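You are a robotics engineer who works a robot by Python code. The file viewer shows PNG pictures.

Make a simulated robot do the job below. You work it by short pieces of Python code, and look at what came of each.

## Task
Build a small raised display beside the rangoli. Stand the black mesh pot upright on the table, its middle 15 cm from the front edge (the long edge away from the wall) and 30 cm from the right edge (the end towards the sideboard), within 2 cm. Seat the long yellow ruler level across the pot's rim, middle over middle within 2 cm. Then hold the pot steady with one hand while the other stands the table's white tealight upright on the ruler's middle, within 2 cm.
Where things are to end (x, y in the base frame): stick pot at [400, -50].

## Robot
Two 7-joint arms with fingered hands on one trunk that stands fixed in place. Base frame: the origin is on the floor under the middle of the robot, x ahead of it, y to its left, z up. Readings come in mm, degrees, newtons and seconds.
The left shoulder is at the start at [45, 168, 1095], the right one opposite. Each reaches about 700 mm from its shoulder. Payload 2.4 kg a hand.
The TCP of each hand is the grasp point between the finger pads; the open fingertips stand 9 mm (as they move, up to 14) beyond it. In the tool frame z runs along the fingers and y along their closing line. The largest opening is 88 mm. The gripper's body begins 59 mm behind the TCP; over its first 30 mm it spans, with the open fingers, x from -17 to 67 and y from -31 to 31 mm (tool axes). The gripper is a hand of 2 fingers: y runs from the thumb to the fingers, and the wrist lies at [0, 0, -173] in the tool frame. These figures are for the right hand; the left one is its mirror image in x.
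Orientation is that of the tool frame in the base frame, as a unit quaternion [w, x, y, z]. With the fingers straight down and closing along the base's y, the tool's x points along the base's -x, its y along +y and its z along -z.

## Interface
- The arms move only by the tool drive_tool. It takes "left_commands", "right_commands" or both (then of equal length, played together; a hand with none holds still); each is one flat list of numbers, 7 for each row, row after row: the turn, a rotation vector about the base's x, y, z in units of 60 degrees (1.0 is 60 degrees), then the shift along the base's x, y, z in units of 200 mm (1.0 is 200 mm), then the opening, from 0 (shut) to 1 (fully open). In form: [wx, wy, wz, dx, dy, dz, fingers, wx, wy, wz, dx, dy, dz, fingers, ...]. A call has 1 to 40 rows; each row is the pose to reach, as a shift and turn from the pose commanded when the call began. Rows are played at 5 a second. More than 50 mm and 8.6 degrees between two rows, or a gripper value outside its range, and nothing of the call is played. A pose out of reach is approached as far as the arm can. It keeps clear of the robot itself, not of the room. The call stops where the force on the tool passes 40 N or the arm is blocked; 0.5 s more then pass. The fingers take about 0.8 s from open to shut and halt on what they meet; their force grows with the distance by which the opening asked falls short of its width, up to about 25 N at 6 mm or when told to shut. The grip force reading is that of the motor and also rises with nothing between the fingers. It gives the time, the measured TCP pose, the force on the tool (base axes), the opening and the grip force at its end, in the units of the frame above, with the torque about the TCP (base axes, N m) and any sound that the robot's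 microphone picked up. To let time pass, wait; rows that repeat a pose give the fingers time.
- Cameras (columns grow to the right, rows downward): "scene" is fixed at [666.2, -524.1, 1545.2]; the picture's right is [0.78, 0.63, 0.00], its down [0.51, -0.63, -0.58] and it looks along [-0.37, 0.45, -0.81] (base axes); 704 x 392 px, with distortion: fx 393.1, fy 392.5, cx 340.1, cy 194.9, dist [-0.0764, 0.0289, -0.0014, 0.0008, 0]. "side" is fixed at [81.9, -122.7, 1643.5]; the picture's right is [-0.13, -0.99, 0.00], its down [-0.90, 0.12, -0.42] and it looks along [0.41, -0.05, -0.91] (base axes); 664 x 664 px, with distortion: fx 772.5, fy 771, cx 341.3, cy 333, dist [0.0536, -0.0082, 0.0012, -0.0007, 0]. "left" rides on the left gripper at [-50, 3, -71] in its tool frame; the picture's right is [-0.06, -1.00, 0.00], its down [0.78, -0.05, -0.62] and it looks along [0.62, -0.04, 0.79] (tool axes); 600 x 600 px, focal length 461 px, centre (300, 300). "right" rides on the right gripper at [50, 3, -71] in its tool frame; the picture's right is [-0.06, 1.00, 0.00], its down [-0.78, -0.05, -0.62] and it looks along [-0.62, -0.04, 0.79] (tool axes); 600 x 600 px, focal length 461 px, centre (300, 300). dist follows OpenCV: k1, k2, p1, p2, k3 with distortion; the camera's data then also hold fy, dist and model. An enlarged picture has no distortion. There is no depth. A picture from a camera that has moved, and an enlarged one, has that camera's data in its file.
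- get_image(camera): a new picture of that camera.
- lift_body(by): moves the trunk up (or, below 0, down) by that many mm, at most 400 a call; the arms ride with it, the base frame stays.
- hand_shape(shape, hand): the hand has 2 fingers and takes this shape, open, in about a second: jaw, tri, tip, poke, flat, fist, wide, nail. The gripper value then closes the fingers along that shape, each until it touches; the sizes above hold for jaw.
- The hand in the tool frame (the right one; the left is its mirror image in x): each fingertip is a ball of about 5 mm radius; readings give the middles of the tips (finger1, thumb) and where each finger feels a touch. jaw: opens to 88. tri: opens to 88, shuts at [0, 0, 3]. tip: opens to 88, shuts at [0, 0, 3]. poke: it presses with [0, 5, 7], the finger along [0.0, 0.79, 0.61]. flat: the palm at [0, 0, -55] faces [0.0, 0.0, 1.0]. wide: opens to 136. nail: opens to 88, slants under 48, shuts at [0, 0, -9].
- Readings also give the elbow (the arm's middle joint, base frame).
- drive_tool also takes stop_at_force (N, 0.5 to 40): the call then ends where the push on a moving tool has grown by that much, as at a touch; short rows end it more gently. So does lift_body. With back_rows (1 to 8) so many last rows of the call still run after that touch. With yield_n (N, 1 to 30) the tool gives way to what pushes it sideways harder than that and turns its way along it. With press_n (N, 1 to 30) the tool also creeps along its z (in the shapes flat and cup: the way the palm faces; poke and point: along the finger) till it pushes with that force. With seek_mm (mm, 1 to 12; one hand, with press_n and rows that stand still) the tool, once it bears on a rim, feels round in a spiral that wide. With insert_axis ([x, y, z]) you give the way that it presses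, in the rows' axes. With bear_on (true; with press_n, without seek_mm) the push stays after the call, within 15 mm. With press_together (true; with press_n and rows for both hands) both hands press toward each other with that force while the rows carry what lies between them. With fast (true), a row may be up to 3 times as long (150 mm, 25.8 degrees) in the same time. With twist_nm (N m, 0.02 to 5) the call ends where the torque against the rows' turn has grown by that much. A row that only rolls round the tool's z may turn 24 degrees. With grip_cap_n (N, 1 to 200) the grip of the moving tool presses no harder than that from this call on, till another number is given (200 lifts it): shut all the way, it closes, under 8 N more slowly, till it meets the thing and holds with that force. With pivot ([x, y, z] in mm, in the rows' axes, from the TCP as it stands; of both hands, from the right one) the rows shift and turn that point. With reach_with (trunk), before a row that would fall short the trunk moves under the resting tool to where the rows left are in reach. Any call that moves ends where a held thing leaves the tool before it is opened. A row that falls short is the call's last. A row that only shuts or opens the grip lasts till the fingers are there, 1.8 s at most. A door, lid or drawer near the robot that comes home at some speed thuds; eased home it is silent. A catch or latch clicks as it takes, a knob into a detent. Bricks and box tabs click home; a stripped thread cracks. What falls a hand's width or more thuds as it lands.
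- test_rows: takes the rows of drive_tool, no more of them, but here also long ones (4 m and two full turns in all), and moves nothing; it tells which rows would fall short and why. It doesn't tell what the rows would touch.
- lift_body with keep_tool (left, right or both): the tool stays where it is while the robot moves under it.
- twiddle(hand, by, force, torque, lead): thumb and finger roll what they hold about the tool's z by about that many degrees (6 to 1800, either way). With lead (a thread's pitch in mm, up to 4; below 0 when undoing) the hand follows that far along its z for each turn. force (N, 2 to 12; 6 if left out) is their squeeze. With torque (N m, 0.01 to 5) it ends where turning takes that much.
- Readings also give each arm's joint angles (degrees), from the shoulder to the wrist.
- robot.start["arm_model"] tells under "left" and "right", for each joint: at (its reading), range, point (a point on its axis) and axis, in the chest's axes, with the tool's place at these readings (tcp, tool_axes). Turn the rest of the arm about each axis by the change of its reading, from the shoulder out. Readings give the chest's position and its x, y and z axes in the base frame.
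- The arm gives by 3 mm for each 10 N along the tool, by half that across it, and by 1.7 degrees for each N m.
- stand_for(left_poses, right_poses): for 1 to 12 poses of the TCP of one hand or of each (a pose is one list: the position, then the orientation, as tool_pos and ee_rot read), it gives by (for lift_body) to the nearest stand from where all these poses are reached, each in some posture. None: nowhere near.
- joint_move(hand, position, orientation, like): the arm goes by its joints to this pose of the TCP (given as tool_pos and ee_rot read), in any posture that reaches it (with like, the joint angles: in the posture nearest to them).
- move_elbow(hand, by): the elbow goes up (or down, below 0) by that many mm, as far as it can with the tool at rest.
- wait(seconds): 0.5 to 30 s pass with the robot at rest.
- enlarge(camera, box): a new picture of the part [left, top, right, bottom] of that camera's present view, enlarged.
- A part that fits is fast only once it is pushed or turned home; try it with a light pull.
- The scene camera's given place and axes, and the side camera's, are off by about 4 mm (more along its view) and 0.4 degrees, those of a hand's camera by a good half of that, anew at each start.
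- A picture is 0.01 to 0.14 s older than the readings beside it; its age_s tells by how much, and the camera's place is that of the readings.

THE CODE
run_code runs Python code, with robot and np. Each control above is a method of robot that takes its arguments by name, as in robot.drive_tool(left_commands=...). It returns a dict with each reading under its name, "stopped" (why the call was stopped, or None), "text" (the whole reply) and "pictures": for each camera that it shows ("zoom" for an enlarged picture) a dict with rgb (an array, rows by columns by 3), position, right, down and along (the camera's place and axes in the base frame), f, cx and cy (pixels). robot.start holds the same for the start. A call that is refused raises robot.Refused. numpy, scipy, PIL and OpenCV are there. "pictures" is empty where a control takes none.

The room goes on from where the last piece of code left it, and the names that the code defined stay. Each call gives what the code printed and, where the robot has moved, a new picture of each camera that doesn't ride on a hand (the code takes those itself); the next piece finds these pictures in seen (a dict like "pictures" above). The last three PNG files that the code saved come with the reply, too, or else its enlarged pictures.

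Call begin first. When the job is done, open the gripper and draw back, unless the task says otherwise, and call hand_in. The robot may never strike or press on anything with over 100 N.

Request:
begin()

```text
The code runs in /workdir/runs/start0.
t: 0.0
left_tool_pos: [386.1, 23.3, 1134.1]
left_ee_rot: [-0.001, 0.0, 1.0, 0.001]
left_ft_force: [0.3, -0.3, 0.3]
left_moment: [0.0, -0.02, 0.01]
left_opening: 87.8
left_gripper_force: 0.1
left_shape: jaw
left_fingertips: [[0.0, 48.7, 2.7], [-0.1, -49.5, 3.0]]
left_joint angles: [116.3, 18.5, -72.2, 83.7, -71.6, 115.2, -17.5]
left_elbow: [292.6, 228.1, 1195.4]
right_tool_pos: [349.1, -351.6, 1107.5]
right_ee_rot: [-0.001, -0.001, 1.0, 0.0]
right_ft_force: [0.4, -0.8, -0.7]
right_moment: [-0.01, -0.03, 0.0]
right_opening: 88.1
right_gripper_force: 0.1
right_shape: jaw
right_fingertips: [[0.7, 48.9, 4.3], [0.4, -48.0, 3.3]]
right_joint angles: [139.7, 71.0, -105.3, 93.0, 105.9, -115.4, -66.3]
right_elbow: [130.7, -418.0, 1167.2]
trunk travel left (down, up): [-325.0, 525.0]
chest position: [28.0, -1.1, 1095.4]
chest axes: [[0.9947, 0.0001, -0.1032], [0.0, 1.0, 0.0013], [0.1032, -0.0013, 0.9947]]
at 0 s; pictures: scene, side
```

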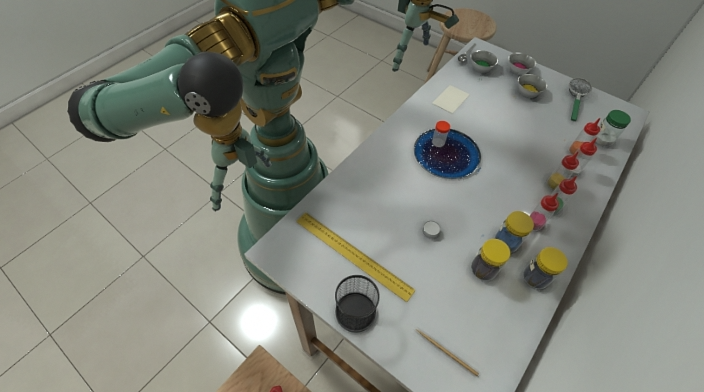

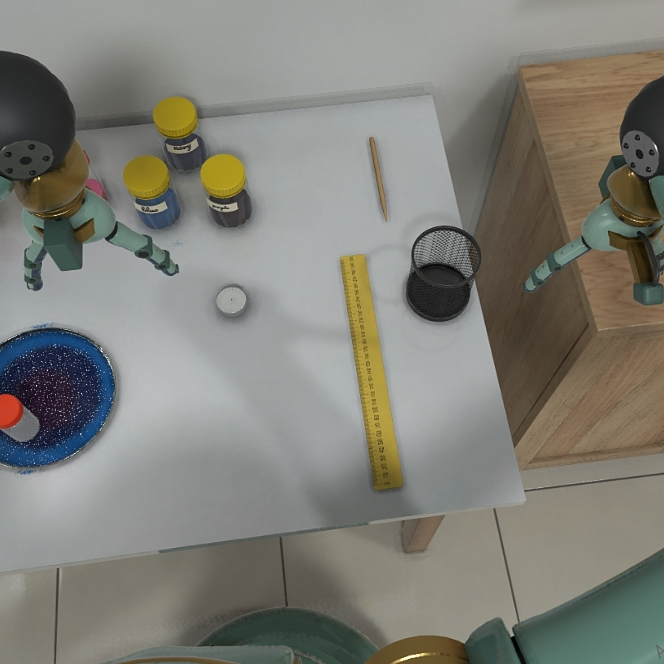

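```python
import json
print(robot.start.keys())
for k,v in robot.start.items():
    if k not in('pictures','text'): print(k,v)
for c,p in robot.start['pictures'].items():
    print(c,{k:v for k,v in p.items() if k!='rgb'})
from PIL import Image
for c in ['left','right']:
    r=robot.get_image(camera=c)
    p=r['pictures'][c]
    print({k:v for k,v in p.items() if k!='rgb'})
    Image.fromarray(p['rgb']).save(c+'.png')
r=robot.enlarge(camera='side',box=[300,200,520,420])
Image.fromarray(r['pictures']['zoom']['rgb']).save('z.png')
print({k:v for k,v in r['pictures']['zoom'].items() if k!='rgb'})
```

```text
dict_keys(['stopped', 'text', 't', 'left_tool_pos', 'left_ee_rot', 'left_ft_force', 'left_moment', 'left_opening', 'left_gripper_force', 'left_shape', 'left_fingertips', 'left_joint angles', 'left_elbow', 'right_tool_pos', 'right_ee_rot', 'right_ft_force', 'right_moment', 'right_opening', 'right_gripper_force', 'right_shape', 'right_fingertips', 'right_joint angles', 'right_elbow', 'trunk travel left (down, up)', 'chest position', 'chest axes', 'pictures', 'arm_model'])
stopped None
t 0.0
left_tool_pos [386.1, 23.3, 1134.1]
left_ee_rot [-0.001, 0.0, 1.0, 0.001]
left_ft_force [0.3, -0.3, 0.3]
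left_moment [0.0, -0.02, 0.01]
left_opening 87.8
left_gripper_force 0.1
left_shape jaw
left_fingertips [[0.0, 48.7, 2.7], [-0.1, -49.5, 3.0]]
left_joint angles [116.3, 18.5, -72.2, 83.7, -71.6, 115.2, -17.5]
left_elbow [292.6, 228.1, 1195.4]
right_tool_pos [349.1, -351.6, 1107.5]
right_ee_rot [-0.001, -0.001, 1.0, 0.0]
right_ft_force [0.4, -0.8, -0.7]
right_moment [-0.01, -0.03, 0.0]
right_opening 88.1
right_gripper_force 0.1
right_shape jaw
right_fingertips [[0.7, 48.9, 4.3], [0.4, -48.0, 3.3]]
right_joint angles [139.7, 71.0, -105.3, 93.0, 105.9, -115.4, -66.3]
right_elbow [130.7, -418.0, 1167.2]
trunk travel left (down, up) [-325.0, 525.0]
chest position [28.0, -1.1, 1095.4]
chest axes [[0.9947, 0.0001, -0.1032], [0.0, 1.0, 0.0013], [0.1032, -0.0013, 0.9947]]
arm_model {'left': {'at': [116.26, 18.54, -72.22, 83.73, -71.56, 115.18, -17.54], 'range': [[-66.0, 170.0], [-23.0, 147.0], [-147.0, 147.0], [2.0, 144.0], [-164.0, 164.0], [-115.0, 115.0], [-172.0, 172.0]], 'point': [[16.2, 105.2, 0.0], [16.2, 169.3, -0.1], [85.0, 195.1, 34.1], [249.4, 230.6, 125.3], [290.3, 173.1, 171.8], [328.7, 26.8, 248.7], [334.5, 26.7, 194.0]], 'axis': [[-0.0001, -1.0, 0.0013], [-0.4456, 0.0012, 0.8952], [-0.8488, -0.3184, -0.4221], [0.5112, -0.2906, -0.8088], [-0.2267, 0.8622, -0.4531], [0.9482, 0.3017, 0.0997], [-0.1051, 0.0016, 0.9945]], 'slides': [False, False, False, False, False, False, False], 'tcp': [346.9, 26.5, 76.5], 'tool_axes': [[-0.9945, -0.0003, -0.1051], [-0.0002, 1.0, -0.0016], [0.1051, -0.0016, -0.9945]]}, 'right': {'at': [139.73, 70.98, -105.31, 93.02, 105.93, -115.45, -66.31], 'range': [[-66.0, 170.0], [-23.0, 147.0], [-147.0, 147.0], [2.0, 144.0], [-164.0, 164.0], [-115.0, 115.0], [-172.0, 172.0]], 'point': [[16.1, -102.3, 0.3], [16.1, -166.4, 0.3], [33.1, -243.0, 20.7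], [94.5, -413.3, 82.6], [163.4, -409.6, 131.2], [295.3, -347.8, 218.4], [301.1, -348.0, 163.7]], 'axis': [[-0.0001, -1.0, 0.0013], [0.7652, -0.001, -0.6437], [0.2096, -0.9451, 0.2506], [-0.5774, 0.0872, 0.8118], [0.777, 0.3643, 0.5135], [0.3998, -0.9155, 0.0446], [0.1053, -0.0024, -0.9944]], 'slides': [False, False, False, False, False, False, False], 'tcp': [313.5, -348.2, 46.3], 'tool_axes': [[-0.9944, -0.0005, -0.1053], [-0.0002, 1.0, -0.0025], [0.1053, -0.0024, -0.9944]]}}
scene {'position': array([ 666.2, -524.1, 1545.2]), 'right': array([0.776 , 0.6307, 0.    ]), 'down': array([ 0.5125, -0.6305, -0.5829]), 'along': array([-0.3677,  0.4523, -0.8125]), 'f': 393.1, 'cx': 340.1, 'cy': 194.9, 'fy': 392.5, 'dist': array([-0.0764,  0.0289, -0.0014,  0.0008,  0.    ]), 'model': 'radial', 'age_s': 0.116}
right {'position': array([ 299.6, -348.4, 1180. ]), 'right': array([6.100e-02, 9.981e-01, 2.000e-04]), 'down': array([ 0.7854, -0.0481,  0.6171]), 'along': array([ 0.616 , -0.0375, -0.7869]), 'f': 461.3, 'cx': 300.0, 'cy': 300.0, 'age_s': 0.035}
left {'position': array([ 436.4,   28.1, 1205.6]), 'right': array([ 0.063 , -0.9981, -0.0019]), 'down': array([-0.7832, -0.0506,  0.6197]), 'along': array([-0.6186, -0.0375, -0.7849]), 'f': 461.3, 'cx': 300.0, 'cy': 300.0, 'age_s': 0.024}
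side {'position': array([  81.9, -122.7, 1643.5]), 'right': array([-0.1267, -0.9919,  0.    ]), 'down': array([-0.9016,  0.1151, -0.4171]), 'along': array([ 0.4137, -0.0528, -0.9089]), 'f': 772.5, 'cx': 341.3, 'cy': 333.0, 'fy': 771.0, 'dist': array([ 0.0536, -0.0082,  0.0012, -0.0007,  0.    ]), 'model': 'radial', 'age_s': 0.09}
{'position': array([ 436.4,   28.1, 1205.6]), 'right': array([ 0.063 , -0.9981, -0.0019]), 'down': array([-0.7832, -0.0506,  0.6197]), 'along': array([-0.6186, -0.0375, -0.7849]), 'f': 461.3, 'cx': 300.0, 'cy': 300.0, 'age_s': 0.024}
{'position': array([ 299.6, -348.4, 1180. ]), 'right': array([6.100e-02, 9.981e-01, 2.000e-04]), 'down': array([ 0.7854, -0.0481,  0.6171]), 'along': array([ 0.616 , -0.0375, -0.7869]), 'f': 461.3, 'cx': 300.0, 'cy': 300.0, 'age_s': 0.035}
{'position': array([  81.9, -122.7, 1643.5]), 'right': array([-0.1267, -0.9919,  0.    ]), 'down': array([-0.9016,  0.1151, -0.4171]), 'along': array([ 0.4137, -0.0528, -0.9089]), 'f': 2329.9, 'cx': 125.2, 'cy': 401.3, 'age_s': 0.09}
at 0 s; pictures: left.png, right.png, z.png
```

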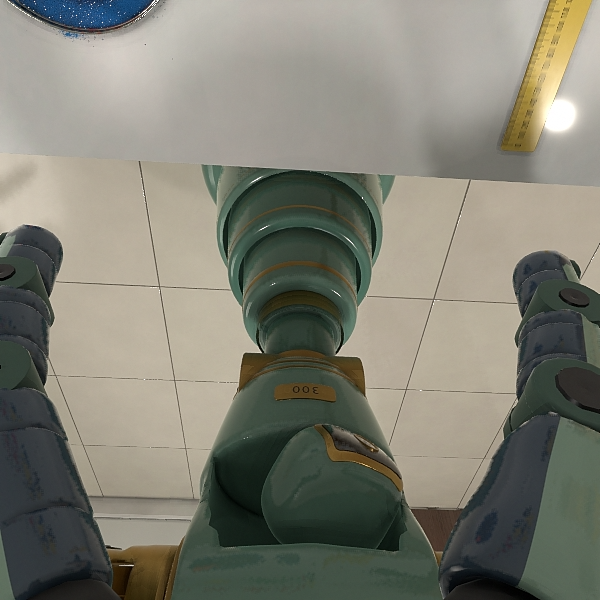

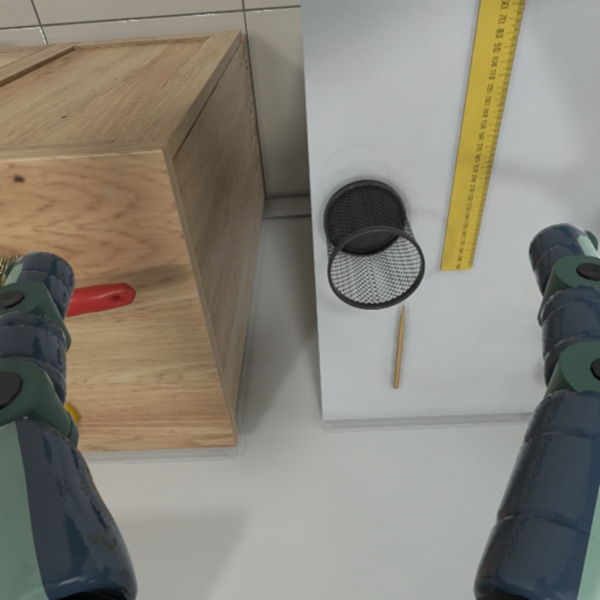

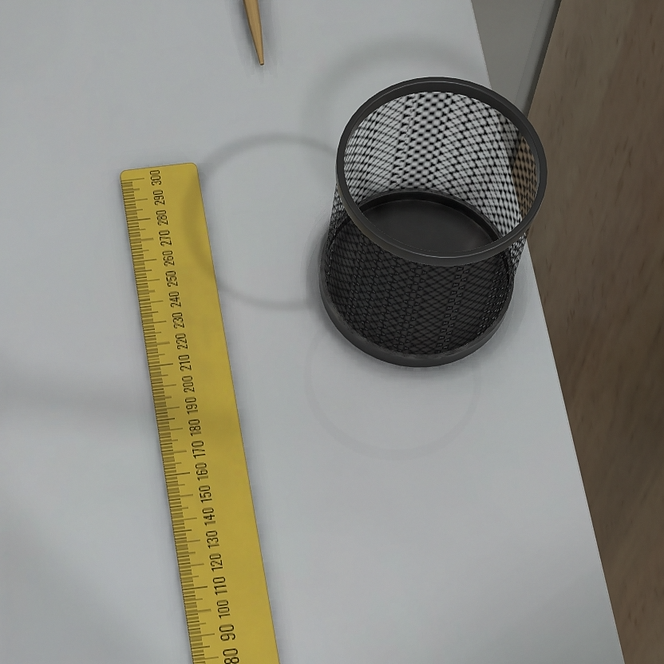

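```python
import cv2
from scipy.spatial.transform import Rotation as Rot
def ray(p,u,v):
    if 'dist' in p and p.get('dist') is not None:
        K=np.array([[p['f'],0,p['cx']],[0,p.get('fy',p['f']),p['cy']],[0,0,1]])
        x,y=cv2.undistortPoints(np.array([[[u,v]]],float),K,np.array(p['dist'],float))[0,0]
    else:
        x,y=(u-p['cx'])/p['f'],(v-p['cy'])/p['f']
    d=np.array(p['along'])+x*np.array(p['right'])+y*np.array(p['down'])
    return np.array(p['position'],float),d/np.linalg.norm(d)
def onz(p,u,v,z):
    o,d=ray(p,u,v); return o+d*(z-o[2])/d[2]
def tri(*obs):
    A=np.zeros((3,3));b=np.zeros(3);rs=[]
    for p,u,v in obs:
        o,d=ray(p,u,v);M=np.eye(3)-np.outer(d,d);A+=M;b+=M@o;rs.append((o,M))
    X=np.linalg.solve(A,b)
    return X.round(1),[round(float(np.linalg.norm(M@(X-o))),1) for o,M in rs]
def proj(p,X):
    X=np.atleast_2d(X)-p['position']
    c=np.stack([X@p['right'],X@p['down'],X@p['along']],1)
    if p.get('dist') is not None:
        K=np.array([[p['f'],0,p['cx']],[0,p.get('fy',p['f']),p['cy']],[0,0,1]])
        return cv2.projectPoints(c,np.zeros(3),np.zeros(3),K,np.array(p['dist'],float))[0][:,0]
    return np.stack([p['cx']+p['f']*c[:,0]/c[:,2],p['cy']+p['f']*c[:,1]/c[:,2]],1)
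def zoom(cam,box,name=None):
    p=robot.enlarge(camera=cam,box=box)['pictures']['zoom']
    if name: Image.fromarray(p['rgb']).save(name+'.png')
    return p
def img(cam,name=None):
    p=robot.get_image(camera=cam)['pictures'][cam]
    if name: Image.fromarray(p['rgb']).save(name+'.png')
    return p
S0=robot.start['pictures']
sc,sd,rc,lc=S0['scene'],S0['side'],S0['right'],S0['left']
print('table corner FR',tri((sc,245,254),(sd,525,501)))
print('ruler far left',tri((sc,415,291),(sd,340,256),(rc,471,270)))
print('ruler far right',tri((sc,408,301),(sd,366,254),(rc,441,270)))
print('ruler near left',tri((sc,306,212),(sd,373,490),(lc,500,150)))
print('ruler near right',tri((sc,297,221),(sd,403,487),(lc,534,153)))
print('stick tip',tri((sc,416,330),(sd,386,221),(rc,403,306)))
print('tealight',tri((sc,432,228),(sd,231,299)))
print('pot rim',tri((sc,357,296),(sd,446,256),(rc,376,267)))
z1=zoom('scene',[270,190,450,350],'z1')
z2=zoom('side',[180,250,290,360],'z2')
z3=zoom('scene',[400,200,470,260],'z3')
```

```text
table corner FR (array([ 249.3, -350.8,  764.8]), [3.2, 3.2])
ruler far left (array([ 590.5, -184.5,  769.9]), [1.3, 1.6, 2.3])
ruler far right (array([ 589.6, -215.8,  770.8]), [3.7, 4.3, 1.8])
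ruler near left (array([ 282.3, -180.2,  760.7]), [3.0, 4.7, 3.9])
ruler near right (array([ 282. , -213.8,  761.5]), [3.5, 5.8, 3.6])
stick tip (array([ 636.8, -252.3,  769. ]), [0.8, 1.6, 1.3])
tealight (array([539.6, -40.7, 781.2]), [1.4, 1.4])
pot rim (array([ 521.6, -299.7,  858.9]), [1.4, 2.6, 2.3])
at 0 s; pictures: z1.png, z2.png, z3.png
```

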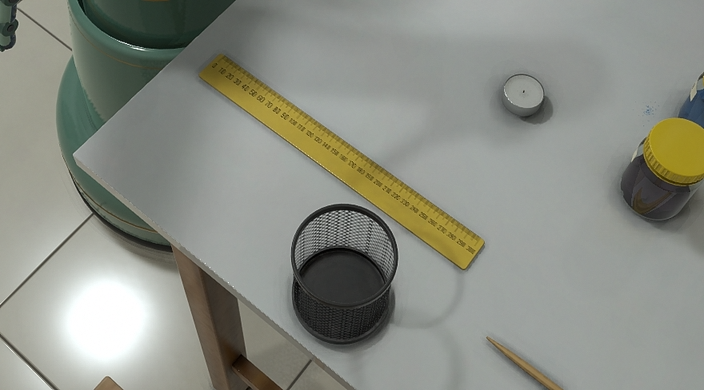

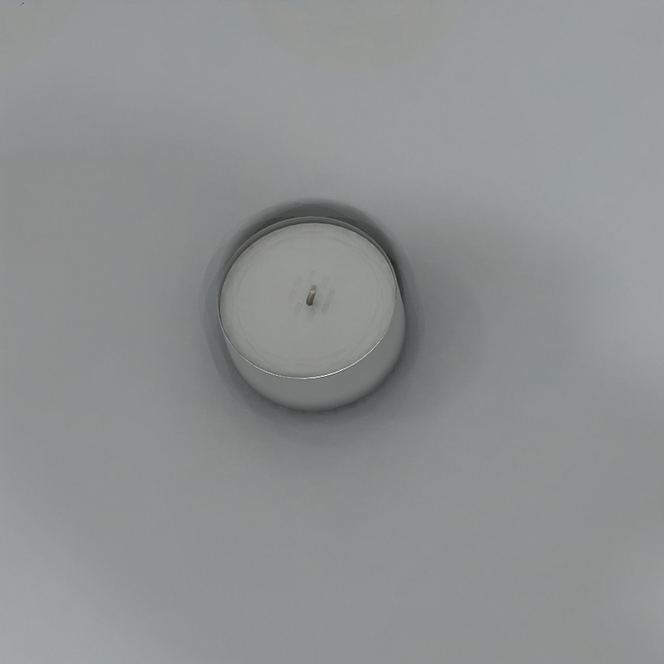

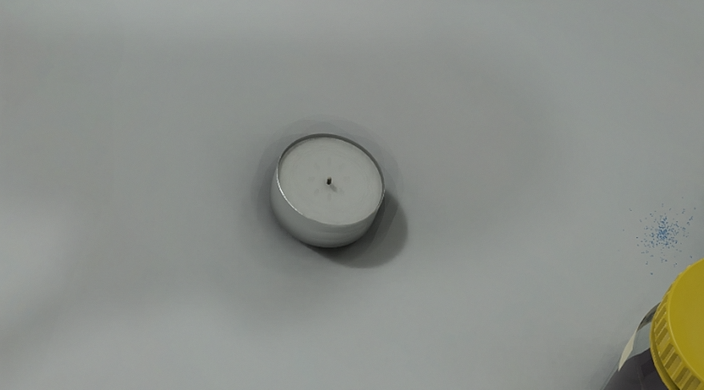

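```python
from scipy.optimize import least_squares
zp=zoom('side',[390,210,500,330],'zp')
r=robot.hand_shape(shape='wide',hand='right')
print(r['text'])
zz=zoom('side',[480,100,664,340],'z2')
zz=zoom('scene',[170,90,330,230],'z3')
```

```text
t: 0.9
left_tool_pos: [386.2, 23.6, 1134.5]
left_ee_rot: [-0.001, 0.0, 1.0, 0.001]
left_ft_force: [-0.8, -0.2, -0.4]
left_moment: [0.03, -0.03, -0.03]
left_opening: 87.8
left_gripper_force: 0.0
left_shape: jaw
left_fingertips: [[0.0, 48.7, 2.7], [-0.1, -49.5, 3.0]]
left_joint angles: [116.3, 18.5, -72.2, 83.6, -71.5, 115.3, -17.6]
left_elbow: [290.1, 229.7, 1196.2]
right_tool_pos: [349.2, -351.2, 1107.5]
right_ee_rot: [-0.001, -0.001, 1.0, 0.001]
right_ft_force: [0.3, 0.6, -0.3]
right_moment: [-0.01, -0.03, 0.0]
right_opening: 130.9
right_gripper_force: 0.0
right_shape: wide
right_fingertips: [[-1.2, 69.1, -8.8], [0.5, -72.6, -13.6]]
right_joint angles: [139.7, 70.9, -105.3, 93.0, 106.0, -115.4, -66.3]
right_elbow: [131.5, -414.8, 1169.0]
trunk travel left (down, up): [-325.0, 525.0]
chest position: [28.0, -1.1, 1095.4]
chest axes: [[0.9947, 0.0001, -0.1032], [0.0, 1.0, 0.0013], [0.1032, -0.0013, 0.9947]]
at 1 s; pictures: scene, side, zp.png, z2.png, z3.png
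```

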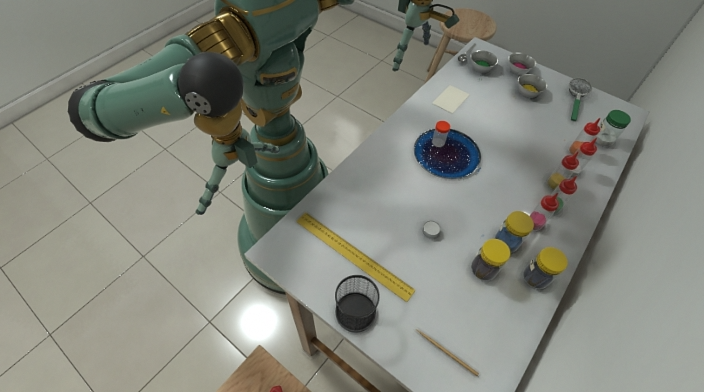

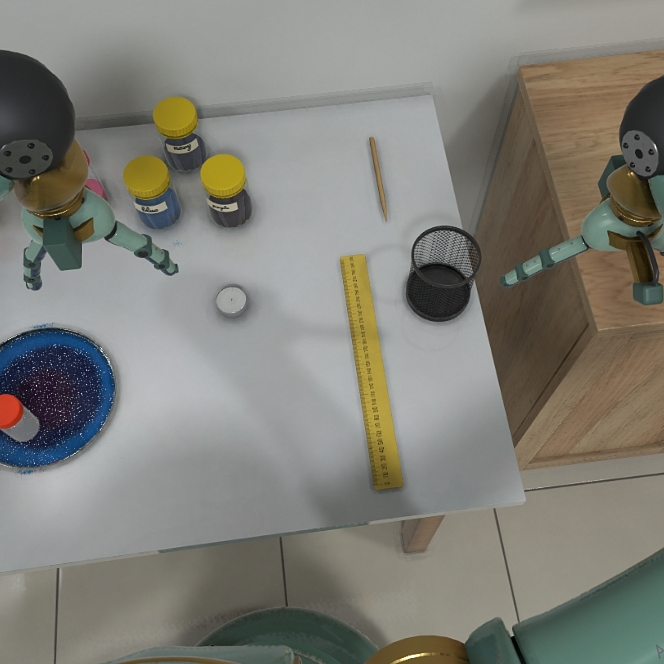

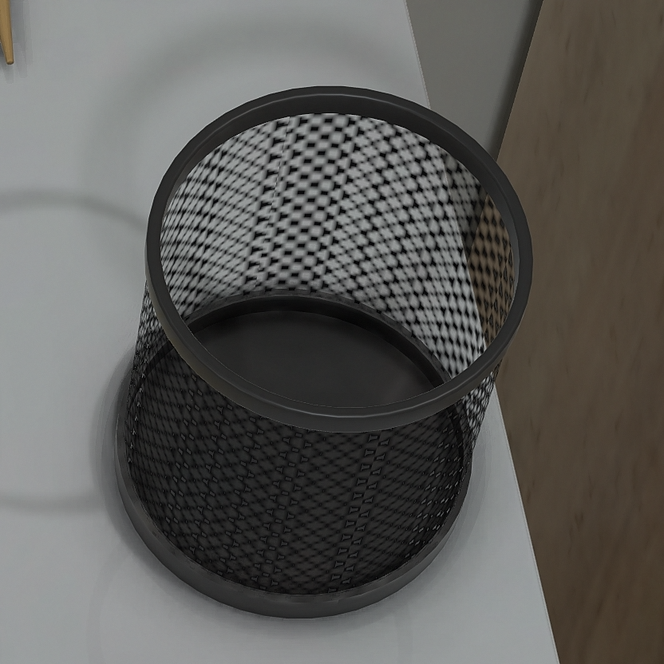

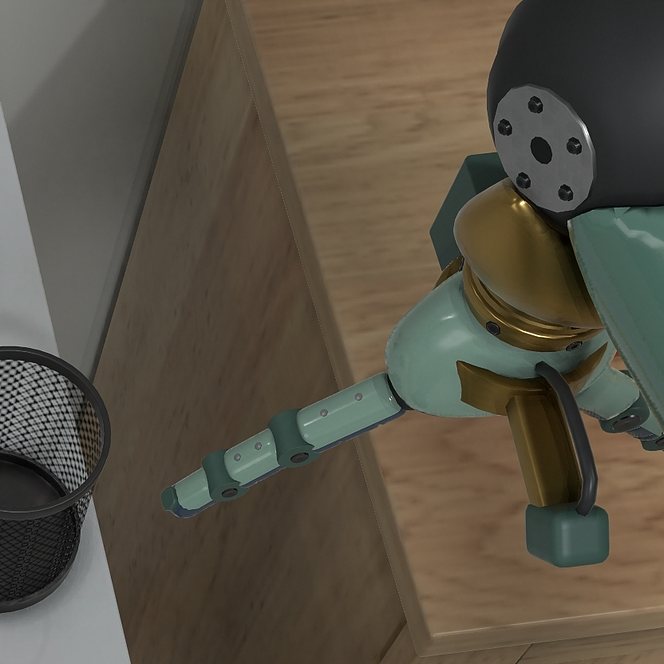

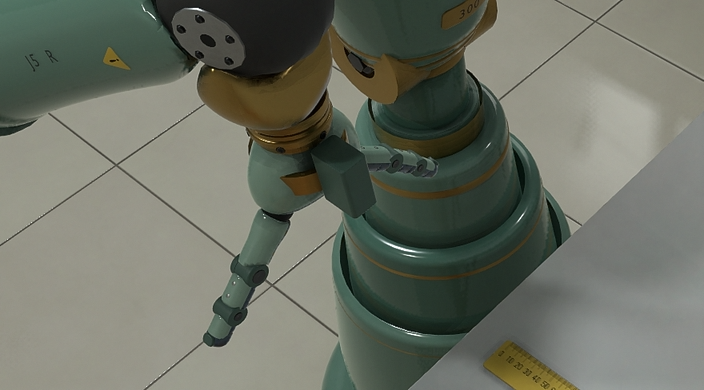

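```python
def brief(r,h):
    print(h,'pos',r[h+'_tool_pos'],'q',r[h+'_ee_rot'],'F',r[h+'_ft_force'],'M',r[h+'_moment'],'open',r[h+'_opening'],'gf',r[h+'_gripper_force'],'tips',r[h+'_fingertips'],'stopped',r['stopped'])
    print('   joints',r[h+'_joint angles'],'elbow',r[h+'_elbow'],{k:v for k,v in r.items() if 'touch' in k or 'sound' in k})
for g in [0.8,0.7,0.6]:
    r=robot.drive_tool(right_commands=[0,0,0,0,0,0,g]*3); brief(r,'right')
zz=zoom('side',[480,100,664,340],'z2')
zz=zoom('scene',[170,90,330,230],'z3')
img('right','right')
# rim fit
top=[(338,86),(146,250),(532,255),(200,145),(470,140),(350,416),(200,360),(480,365)]
def fitc(p,pts,z):
    P=np.array([onz(p,u,v,z)[:2] for u,v in pts])
    f=lambda a:np.linalg.norm(P-a[:2],axis=1)-a[2]
    s=least_squares(f,[*P.mean(0),40]);return s.x.round(1),np.abs(s.fun).max().round(1)
for z in [855,860,865]: print(z,fitc(zp,top,z))
print('base',fitc(zp,[(113,470),(125,525),(180,585),(290,617),(400,588),(455,530)],765))
```

```text
right pos [347.4, -349.9, 1108.9] q [-0.001, -0.001, 1.0, 0.001] F [0.4, 0.5, -1.1] M [0.01, 0.03, -0.02] open 109.1 gf 0.1 tips [[-0.2, 60.2, -3.1], [-0.4, -59.8, -3.4]] stopped None
   joints [139.9, 71.0, -105.2, 93.3, 106.2, -115.7, -66.0] elbow [131.2, -411.4, 1168.2] {}
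right pos [347.4, -349.5, 1108.9] q [-0.001, -0.001, 1.0, 0.001] F [0.0, -0.2, 0.3] M [-0.03, 0.0, 0.02] open 93.6 gf 0.0 tips [[0.3, 53.3, 1.1], [0.3, -52.0, 1.1]] stopped None
   joints [139.9, 71.0, -105.2, 93.3, 106.2, -115.7, -65.9] elbow [131.2, -411.4, 1168.2] {}
right pos [347.4, -349.5, 1108.9] q [-0.001, -0.001, 1.0, 0.001] F [-0.1, -0.3, -0.3] M [-0.01, -0.04, 0.02] open 75.8 gf 0.1 tips [[-0.7, 43.4, 4.0], [0.0, -44.7, 3.8]] stopped None
   joints [139.9, 71.0, -105.2, 93.3, 106.2, -115.7, -65.9] elbow [131.2, -411.4, 1168.2] {}
855 (array([ 525.3, -303.9,   40.3]), np.float64(1.7))
860 (array([ 522.5, -302.7,   40.1]), np.float64(1.6))
865 (array([ 519.7, -301.6,   39.8]), np.float64(1.6))
base (array([ 522.6, -302.5,   41.5]), np.float64(0.7))
at 6 s; pictures: scene, side, z2.png, z3.png, right.png
```

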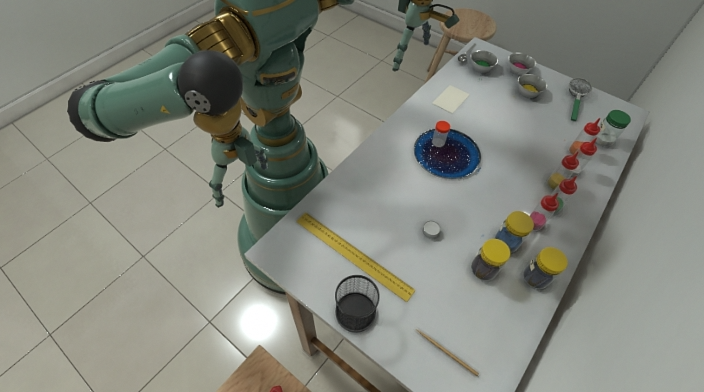

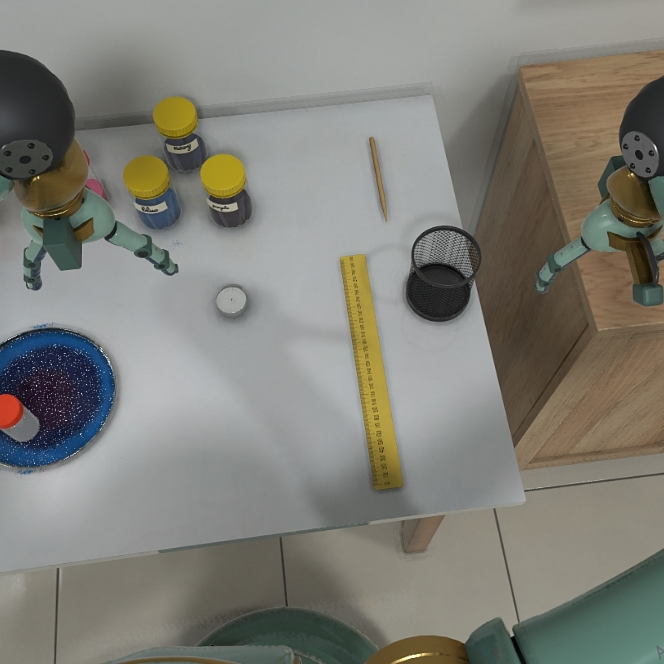

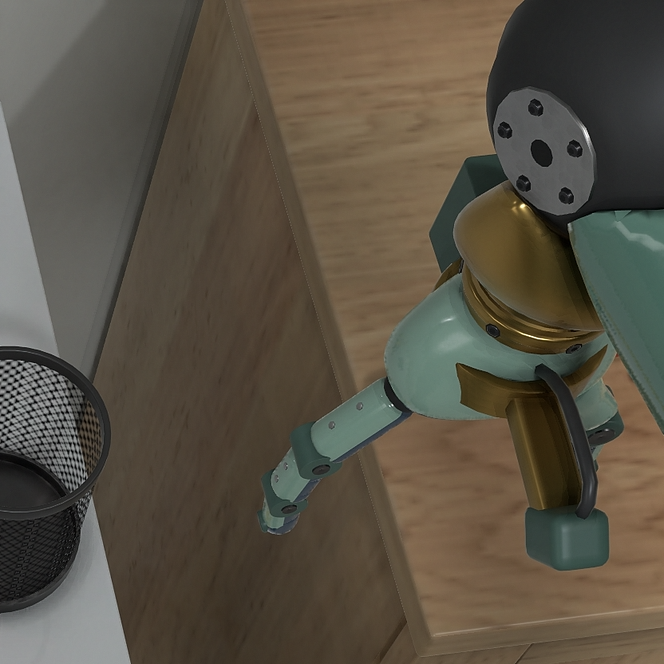

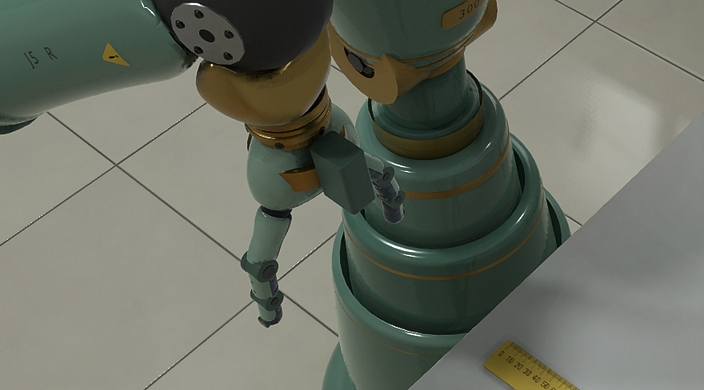

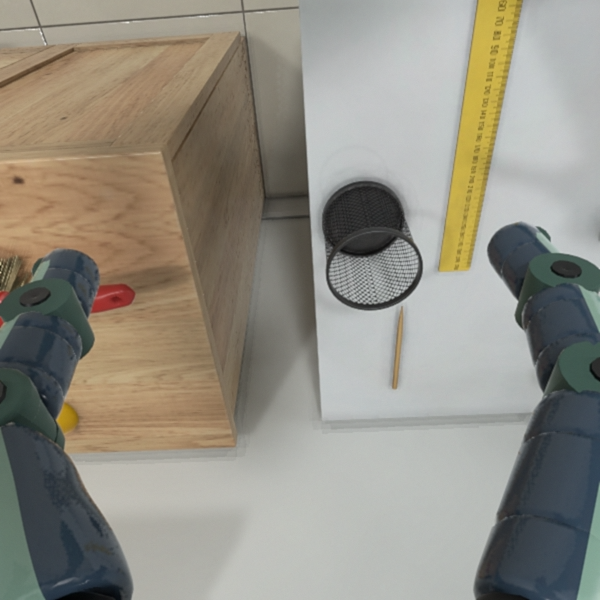

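```python
def Rzy(z,y):
    z=np.array(z,float);z/=np.linalg.norm(z);y=np.array(y,float);y-=z*(y@z);y/=np.linalg.norm(y)
    return Rot.from_matrix(np.stack([np.cross(y,z),y,z],1))
def Rdown(yaw): return Rot.from_euler('z',yaw,degrees=True)*Rzy([0,0,-1],[0,1,0])
def q(R): x,y,z,w=R.as_quat(); return [w,x,y,z]
def Rq(v): return Rot.from_quat([v[1],v[2],v[3],v[0]])
def pose(p,R): return [float(a) for a in list(p)+q(R)]
def Rside(az,pitch,hand):
    # approach azimuth az, pitched down by pitch; camera on top
    a,b=np.radians(az),np.radians(pitch)
    z=[np.cos(a)*np.cos(b),np.sin(a)*np.cos(b),-np.sin(b)]
    y=np.array([-np.sin(a),np.cos(a),0])
    R=Rzy(z,y)
    up=R.as_matrix()[2,0]*(1 if hand=='right' else -1)
    return R if up>0 else Rzy(z,-y)
print('sideboard',tri((sd,597,333),(rc,165,150)), tri((sd,519,67),(rc,236,445)))
print('plate',onz(sc,447,153,770),'shaker top',tri((sc,442,126),(sd,6,409)))
print('jars',tri((sc,495,252),(sd,223,172)),tri((sc,518,222),(sd,146,174)))
def sf(**k):
    r=robot.stand_for(**k); print(r['text'])
sf(right_poses=[pose([522,-302,845],Rdown(0)),pose([522,-302,920],Rdown(0)),pose([400,-50,845],Rdown(0))])
sf(right_poses=[pose([436,-198,770],Rdown(0)),pose([400,-50,900],Rdown(30))])
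sf(right_poses=[pose([540,-41,772],Rdown(0)),pose([540,-41,900],Rdown(0)),pose([400,-50,900],Rdown(30))])
sf(left_poses=[pose([540,-41,772],Rdown(0)),pose([540,-41,900],Rdown(0)),pose([400,-50,900],Rdown(30))])
for az in [-30,-50,-70,-90]:
  for pt in [15,30]:
    print(az,pt,end=' ');sf(left_poses=[pose([400,-50,815],Rside(az,pt,'left'))])
```

```text
sideboard (array([ 419.7, -462.7,  825.6]), [3.3, 3.3]) (array([ 839.8, -470.1,  805.8]), [1.1, 1.1])
plate [448.63594857 191.5238169  770.        ] shaker top (array([408.3, 207.1, 831.1]), [1.3, 1.3])
jars (array([680.1, -51.2, 850.6]), [0.6, 0.6]) (array([686.7,  42.7, 852.8]), [0.9, 0.9])
by: None
by: 0.0
by: None
by: None
-30 15 by: -100.0
-30 30 by: 0.0
-50 15 by: 0.0
-50 30 by: 0.0
-70 15 by: 0.0
-70 30 by: 0.0
-90 15 by: -100.0
-90 30 by: 0.0
at 6 s; pictures: scene, side
```

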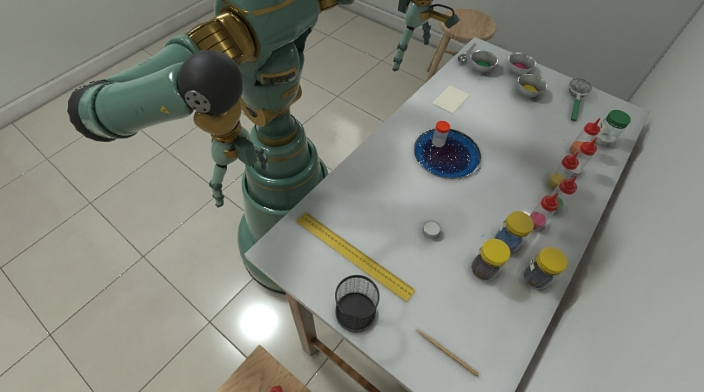

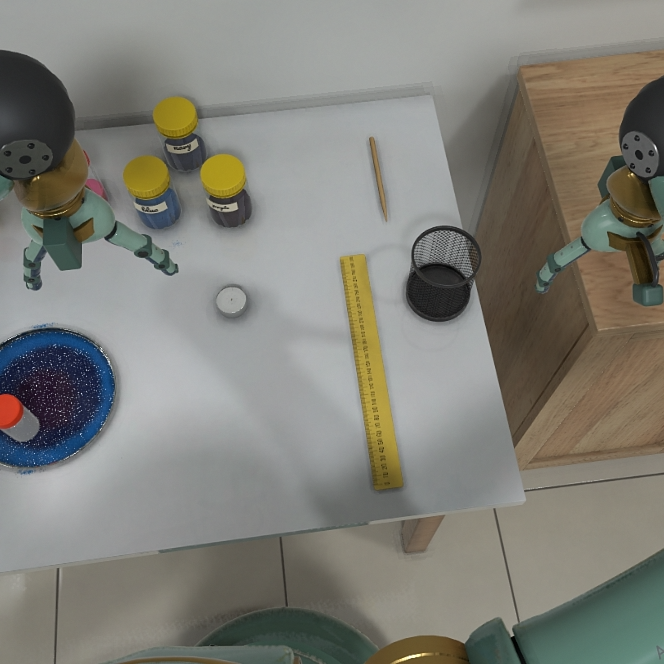

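```python
def Rlean(yaw,t): # fingers lean away (toward azimuth yaw) by t degrees
    return Rot.from_euler('z',yaw,degrees=True)*Rot.from_euler('y',-t,degrees=True)*Rdown(0)
print(Rlean(0,20).as_matrix().round(2))
for t in [5,10,15,20,30]:
    print('pot',t,end=' ');sf(right_poses=[pose([522,-302,845],Rlean(-10,t)),pose([522,-302,910],Rlean(-10,t)),pose([400,-50,845],Rlean(10,t))])
for t in [10,15,20,30]:
    print('tea R',t,end=' ');sf(right_poses=[pose([540,-41,772],Rlean(15,t)),pose([520,-41,900],Rlean(15,t)),pose([400,-50,900],Rlean(30,t))])
    print('tea L',t,end=' ');sf(left_poses=[pose([540,-41,772],Rlean(-20,t)),pose([520,-41,900],Rlean(-20,t)),pose([400,-50,900],Rlean(-30,t))])
def rows_to(p0,R0,p1,R1,g,step=40,astep=7.5,n=None,g0=None):
    d=np.array(p1,float)-p0; w=(R1*R0.inv()).as_rotvec(degrees=True)
    if n is None: n=max(1,int(np.ceil(max(np.linalg.norm(d)/step,np.linalg.norm(w)/astep))))
    out=[]
    for i in range(1,n+1):
        s=i/n
        out+=list(w*s/60)+list(d*s/200)+[g if g0 is None else g0+(g-g0)*s]
    return [float(a) for a in out]
last=robot.wait(seconds=0.5)
def cur(h): return np.array(last[h+'_tool_pos'],float),Rq(last[h+'_ee_rot'])
p0,R0=cur('right')
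for t in [15,20,25]:
    print(robot.test_rows(right_commands=rows_to(p0,R0,[522,-302,845],Rlean(-10,t),1))['text'])
```

```text
[[-0.94  0.    0.34]
 [ 0.    1.    0.  ]
 [-0.34  0.   -0.94]]
pot 5 by: -200.0
pot 10 by: -200.0
pot 15 by: -100.0
pot 20 by: -100.0
pot 30 by: 0.0
tea R 10 by: -200.0
tea L 10 by: -200.0
tea R 15 by: -200.0
tea L 15 by: -200.0
tea R 20 by: -200.0
tea L 20 by: -200.0
tea R 30 by: -100.0
tea L 30 by: -200.0
every row is in reach
right fingertips at the last pose, as now bent (base frame): [[532.0, -257.0, 841.0], [515.0, -349.0, 842.0]]
every row is in reach
right fingertips at the last pose, as now bent (base frame): [[532.0, -257.0, 841.0], [515.0, -349.0, 842.0]]
every row is in reach
right fingertips at the last pose, as now bent (base frame): [[532.0, -257.0, 842.0], [516.0, -349.0, 842.0]]
at 6 s; pictures: scene, side
```

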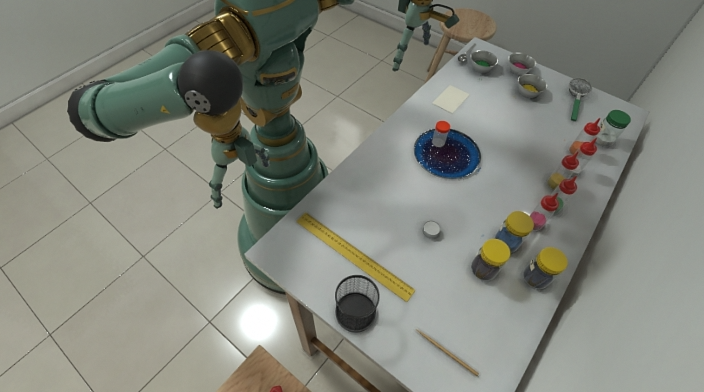

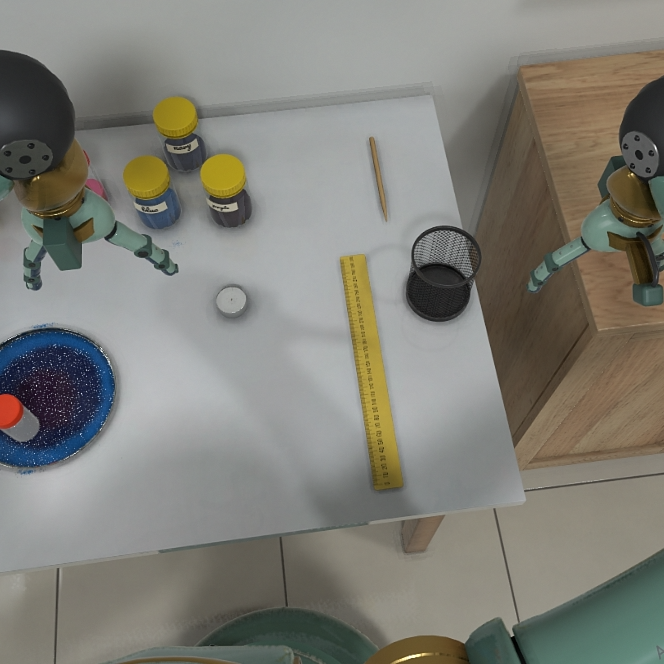

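```python
G={'left':1.0,'right':0.6}
def go(h,p,R=None,g=None,step=40,astep=7.5,n=None,hold=0,test=True,quiet=False,**kw):
    global last
    p0,R0=cur(h)
    if R is None: R=R0
    if g is None: g=G[h]
    rows=rows_to(p0,R0,p,R,g,step,astep,n)
    rows+=rows[-7:]*hold
    if test:
        t=robot.test_rows(**{h+'_commands':rows})['text']
        if not t.startswith('every row is in reach'):
            print('NOT MOVED:',t); raise RuntimeError('reach')
    last=robot.drive_tool(**{h+'_commands':rows},**kw); G[h]=g
    if not quiet or last['stopped']: brief(last,h)
    return last
def grip(h,g,n=4,**kw):
    global last
    last=robot.drive_tool(**{h+'_commands':[0,0,0,0,0,0,g]*n},**kw);G[h]=g;brief(last,h);return last
go('left',[340,230,1110],Rlean(-10,10))
last=robot.lift_body(by=-150);print(last['text'])
```

```text
left pos [337.1, 230.5, 1111.5] q [0.087, 0.087, 0.992, -0.008] F [-0.1, 0.5, 0.3] M [0.05, 0.01, 0.03] open 87.8 gf 0.1 tips [[0.0, 48.7, 2.7], [-0.1, -49.5, 3.0]] stopped None
   joints [127.9, 66.1, -85.3, 114.5, -69.6, 107.2, -47.5] elbow [157.4, 402.7, 1167.7] {}
t: 11.1
left_tool_pos: [337.8, 230.6, 962.3]
left_ee_rot: [0.087, 0.087, 0.992, -0.007]
left_ft_force: [0.0, 0.4, -0.1]
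left_moment: [-0.03, 0.0, -0.01]
left_opening: 87.8
left_gripper_force: 0.0
left_shape: jaw
left_fingertips: [[0.0, 48.7, 2.7], [-0.1, -49.5, 3.0]]
left_joint angles: [118.7, 67.3, -63.5, 119.6, -68.9, 115.3, -41.7]
left_elbow: [188.3, 407.5, 990.9]
right_tool_pos: [347.9, -350.2, 959.6]
right_ee_rot: [-0.001, -0.001, 1.0, 0.0]
right_ft_force: [-0.1, 0.6, -0.9]
right_moment: [0.01, 0.0, 0.01]
right_opening: 81.3
right_gripper_force: 0.0
right_shape: wide
right_fingertips: [[-0.2, 45.4, 3.0], [0.3, -47.0, 3.1]]
right_joint angles: [159.4, 74.3, -117.4, 99.1, 109.4, -115.5, -64.5]
right_elbow: [135.1, -422.4, 1020.2]
trunk travel left (down, up): [-175.0, 675.0]
chest position: [54.5, -1.7, 945.2]
chest axes: [[0.9781, 0.0001, -0.2083], [0.0, 1.0, 0.0003], [0.2083, -0.0003, 0.9781]]
at 11 s; pictures: scene, side
```

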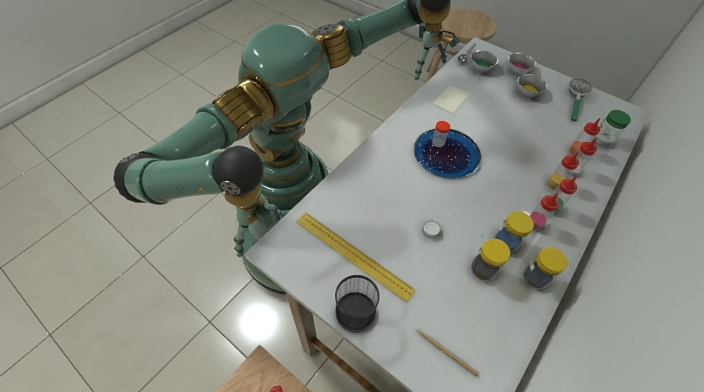

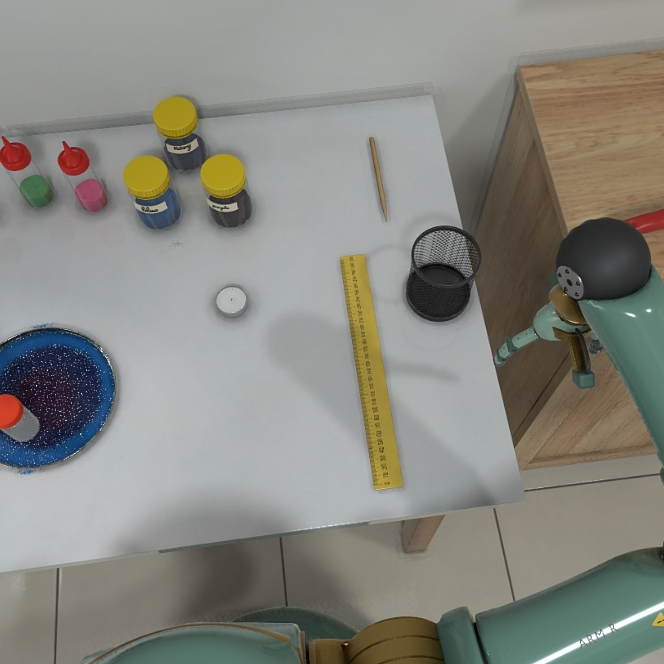

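```python
Rp=Rlean(-10,15)
go('right',[500,-298,925],Rp,g=0.9,step=30)
h1=img('right','right')
```

```text
right pos [502.0, -296.8, 925.8] q [0.129, 0.088, 0.988, -0.013] F [-0.3, 0.4, 0.4] M [0.04, -0.01, 0.0] open 121.2 gf 0.1 tips [[-0.6, 64.9, -6.6], [-0.4, -67.0, -8.9]] stopped None
   joints [141.5, 53.2, -117.7, 82.4, 102.9, -85.8, -55.0] elbow [220.3, -370.5, 1047.0] {}
at 13 s; pictures: scene, side, right.png
```

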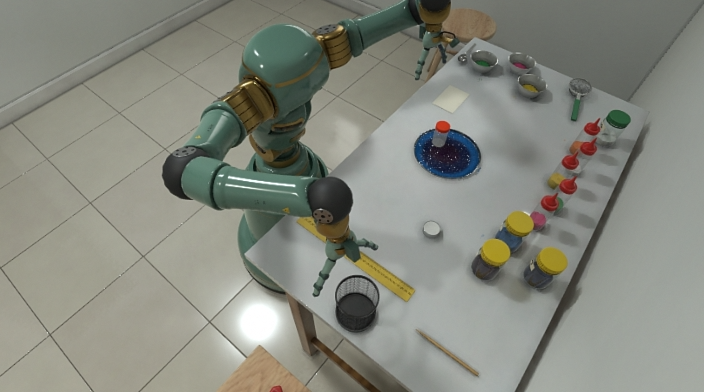

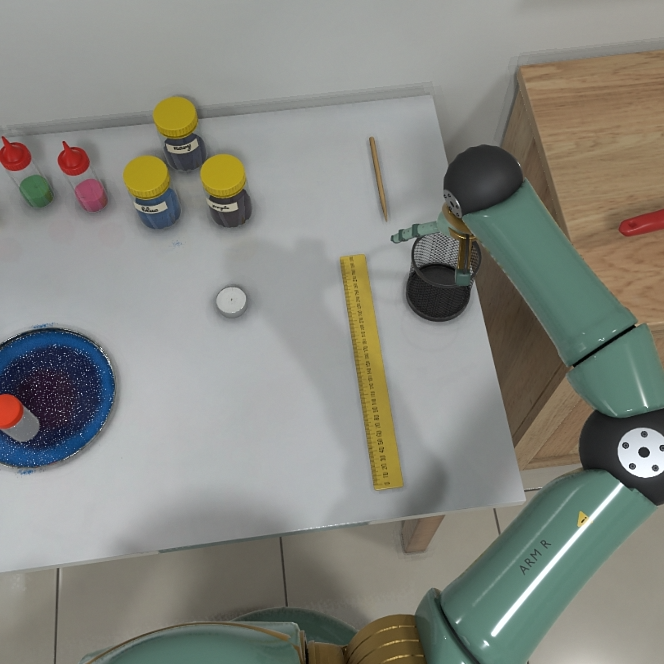

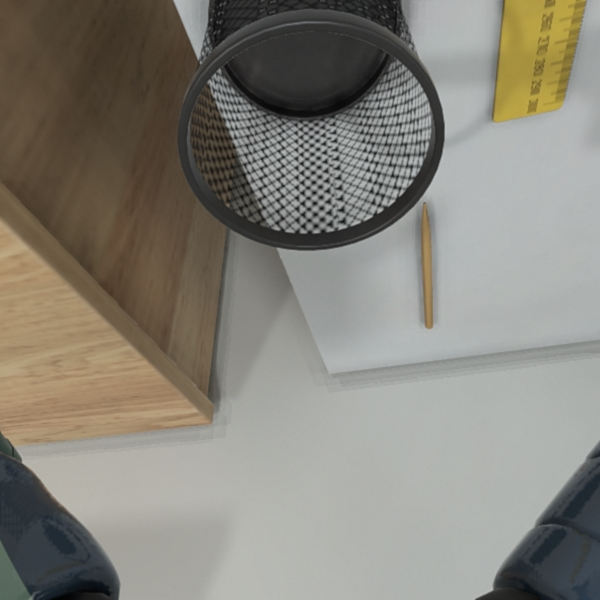

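```python
pts=[(178,148),(445,130),(305,250),(200,205),(420,200),(240,237),(370,238),(195,85),(425,72),(305,21)]
for z in [855,860,865]: print(z,fitc(h1,pts,z))
print(tri((h1,494,122),(sd,366,254),(rc,441,270)),tri((h1,561,110),(sd,340,256),(rc,471,270)),tri((h1,425,203),(sd,386,221),(rc,403,306)))
print(tri((h1,494,122),(rc,441,270)),tri((h1,561,110),(rc,471,270)),tri((h1,425,203),(rc,403,306)))
```

```text
855 (array([ 527.3, -299.3,   42.6]), np.float64(0.8))
860 (array([ 523.6, -298.6,   40.9]), np.float64(0.7))
865 (array([ 519.9, -298. ,   39.2]), np.float64(0.7))
(array([ 580.9, -218.4,  781.5]), [0.6, 0.6, 0.4]) (array([ 585.9, -185.3,  776.1]), [0.7, 0.1, 0.8]) (array([ 631.7, -252. ,  774.7]), [1.3, 0.7, 0.7])
(array([ 582.9, -217.3,  778.2]), [0.4, 0.4]) (array([ 603.3, -174.7,  752. ]), [0.3, 0.3]) (array([ 645. , -248.8,  759.4]), [0.2, 0.2])
at 13 s; pictures: none, as the robot has not moved
```

```python
go('right',[514,-299,880],Rp,g=0.85,step=20)
go('right',[523,-300,843],Rp,step=10,stop_at_force=4)
h2=img('right','right')
zoom('scene',[300,240,420,345],'z1');
```

```text
right pos [512.6, -300.4, 877.6] q [0.132, 0.084, 0.988, -0.009] F [-0.1, -0.2, 0.2] M [-0.02, -0.02, -0.01] open 117.3 gf 0.0 tips [[0.6, 62.0, -5.0], [-0.3, -63.0, -5.3]] stopped None
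   joints [137.3, 54.0, -120.9, 83.5, 101.5, -78.3, -55.3] elbow [223.6, -374.9, 1031.6] {}
right pos [522.0, -300.2, 841.1] q [0.128, 0.088, 0.988, -0.012] F [0.0, 0.5, -0.1] M [0.01, 0.01, -0.01] open 115.9 gf 0.1 tips [[0.8, 62.3, -5.1], [0.0, -63.9, -6.3]] stopped None
   joints [132.0, 53.0, -121.2, 82.5, 99.5, -74.0, -54.3] elbow [235.6, -371.1, 1020.8] {}
at 16 s; pictures: scene, side, right.png, z1.png
```

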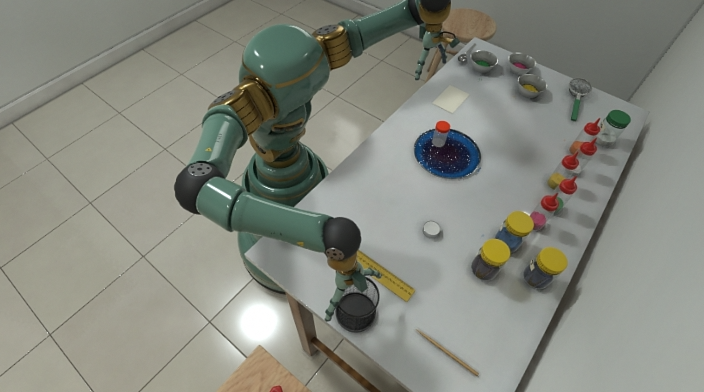

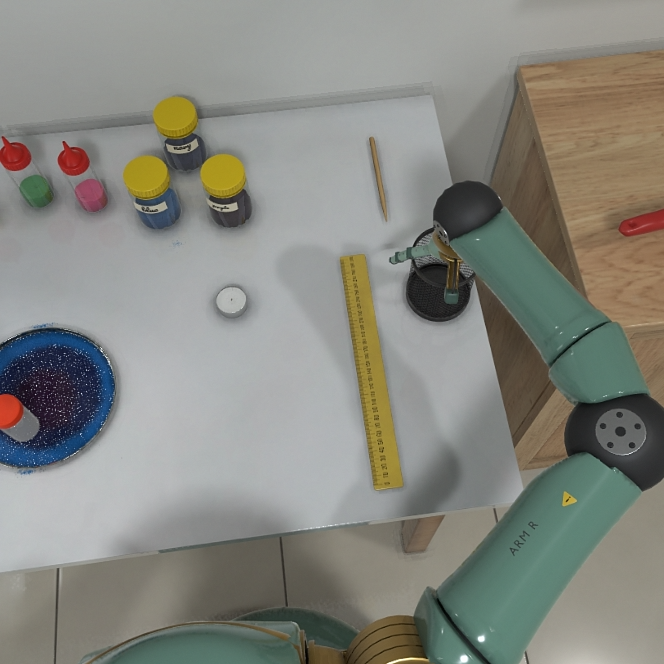

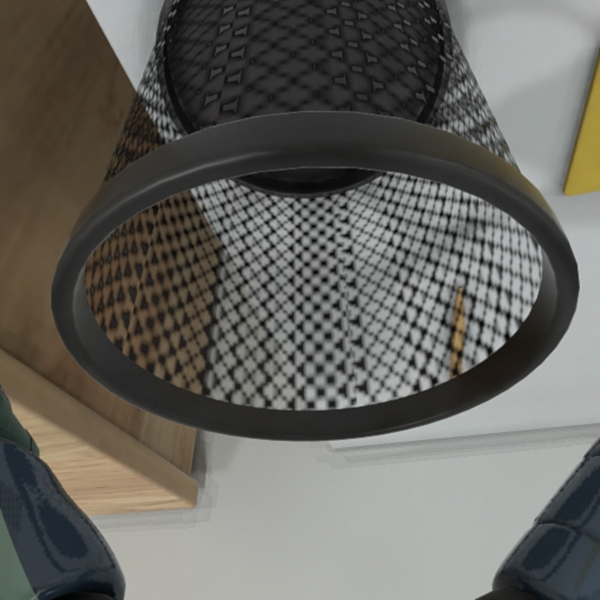

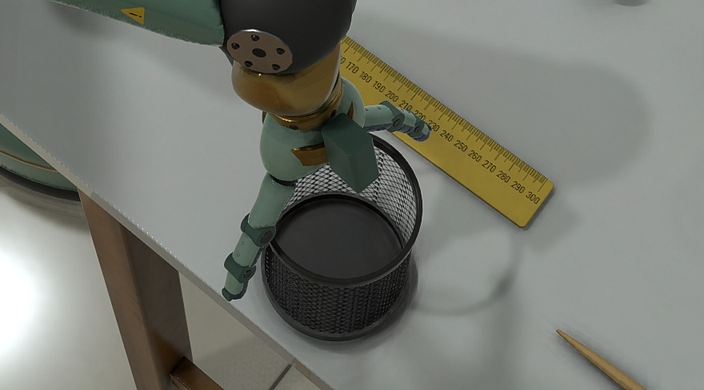

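```python
pts2=[(51,297),(579,285),(300,441),(130,400),(480,397),(75,355),(555,340),(210,431),(400,429)]
for z in [855,858,860,862,865]: print(z,fitc(h2,pts2,z),fitc(h1,pts,z))
```

```text
855 (array([ 531. , -299.4,   45.3]), np.float64(1.8)) (array([ 527.3, -299.3,   42.6]), np.float64(0.8))
858 (array([ 526. , -298.4,   42.3]), np.float64(1.6)) (array([ 525.1, -298.9,   41.6]), np.float64(0.8))
860 (array([ 522.6, -297.7,   40.3]), np.float64(1.6)) (array([ 523.6, -298.6,   40.9]), np.float64(0.7))
862 (array([ 519.3, -297. ,   38.3]), np.float64(1.5)) (array([ 522.1, -298.4,   40.2]), np.float64(0.7))
865 (array([ 514.2, -296. ,   35.2]), np.float64(1.4)) (array([ 519.9, -298. ,   39.2]), np.float64(0.7))
at 16 s; pictures: none, as the robot has not moved
```

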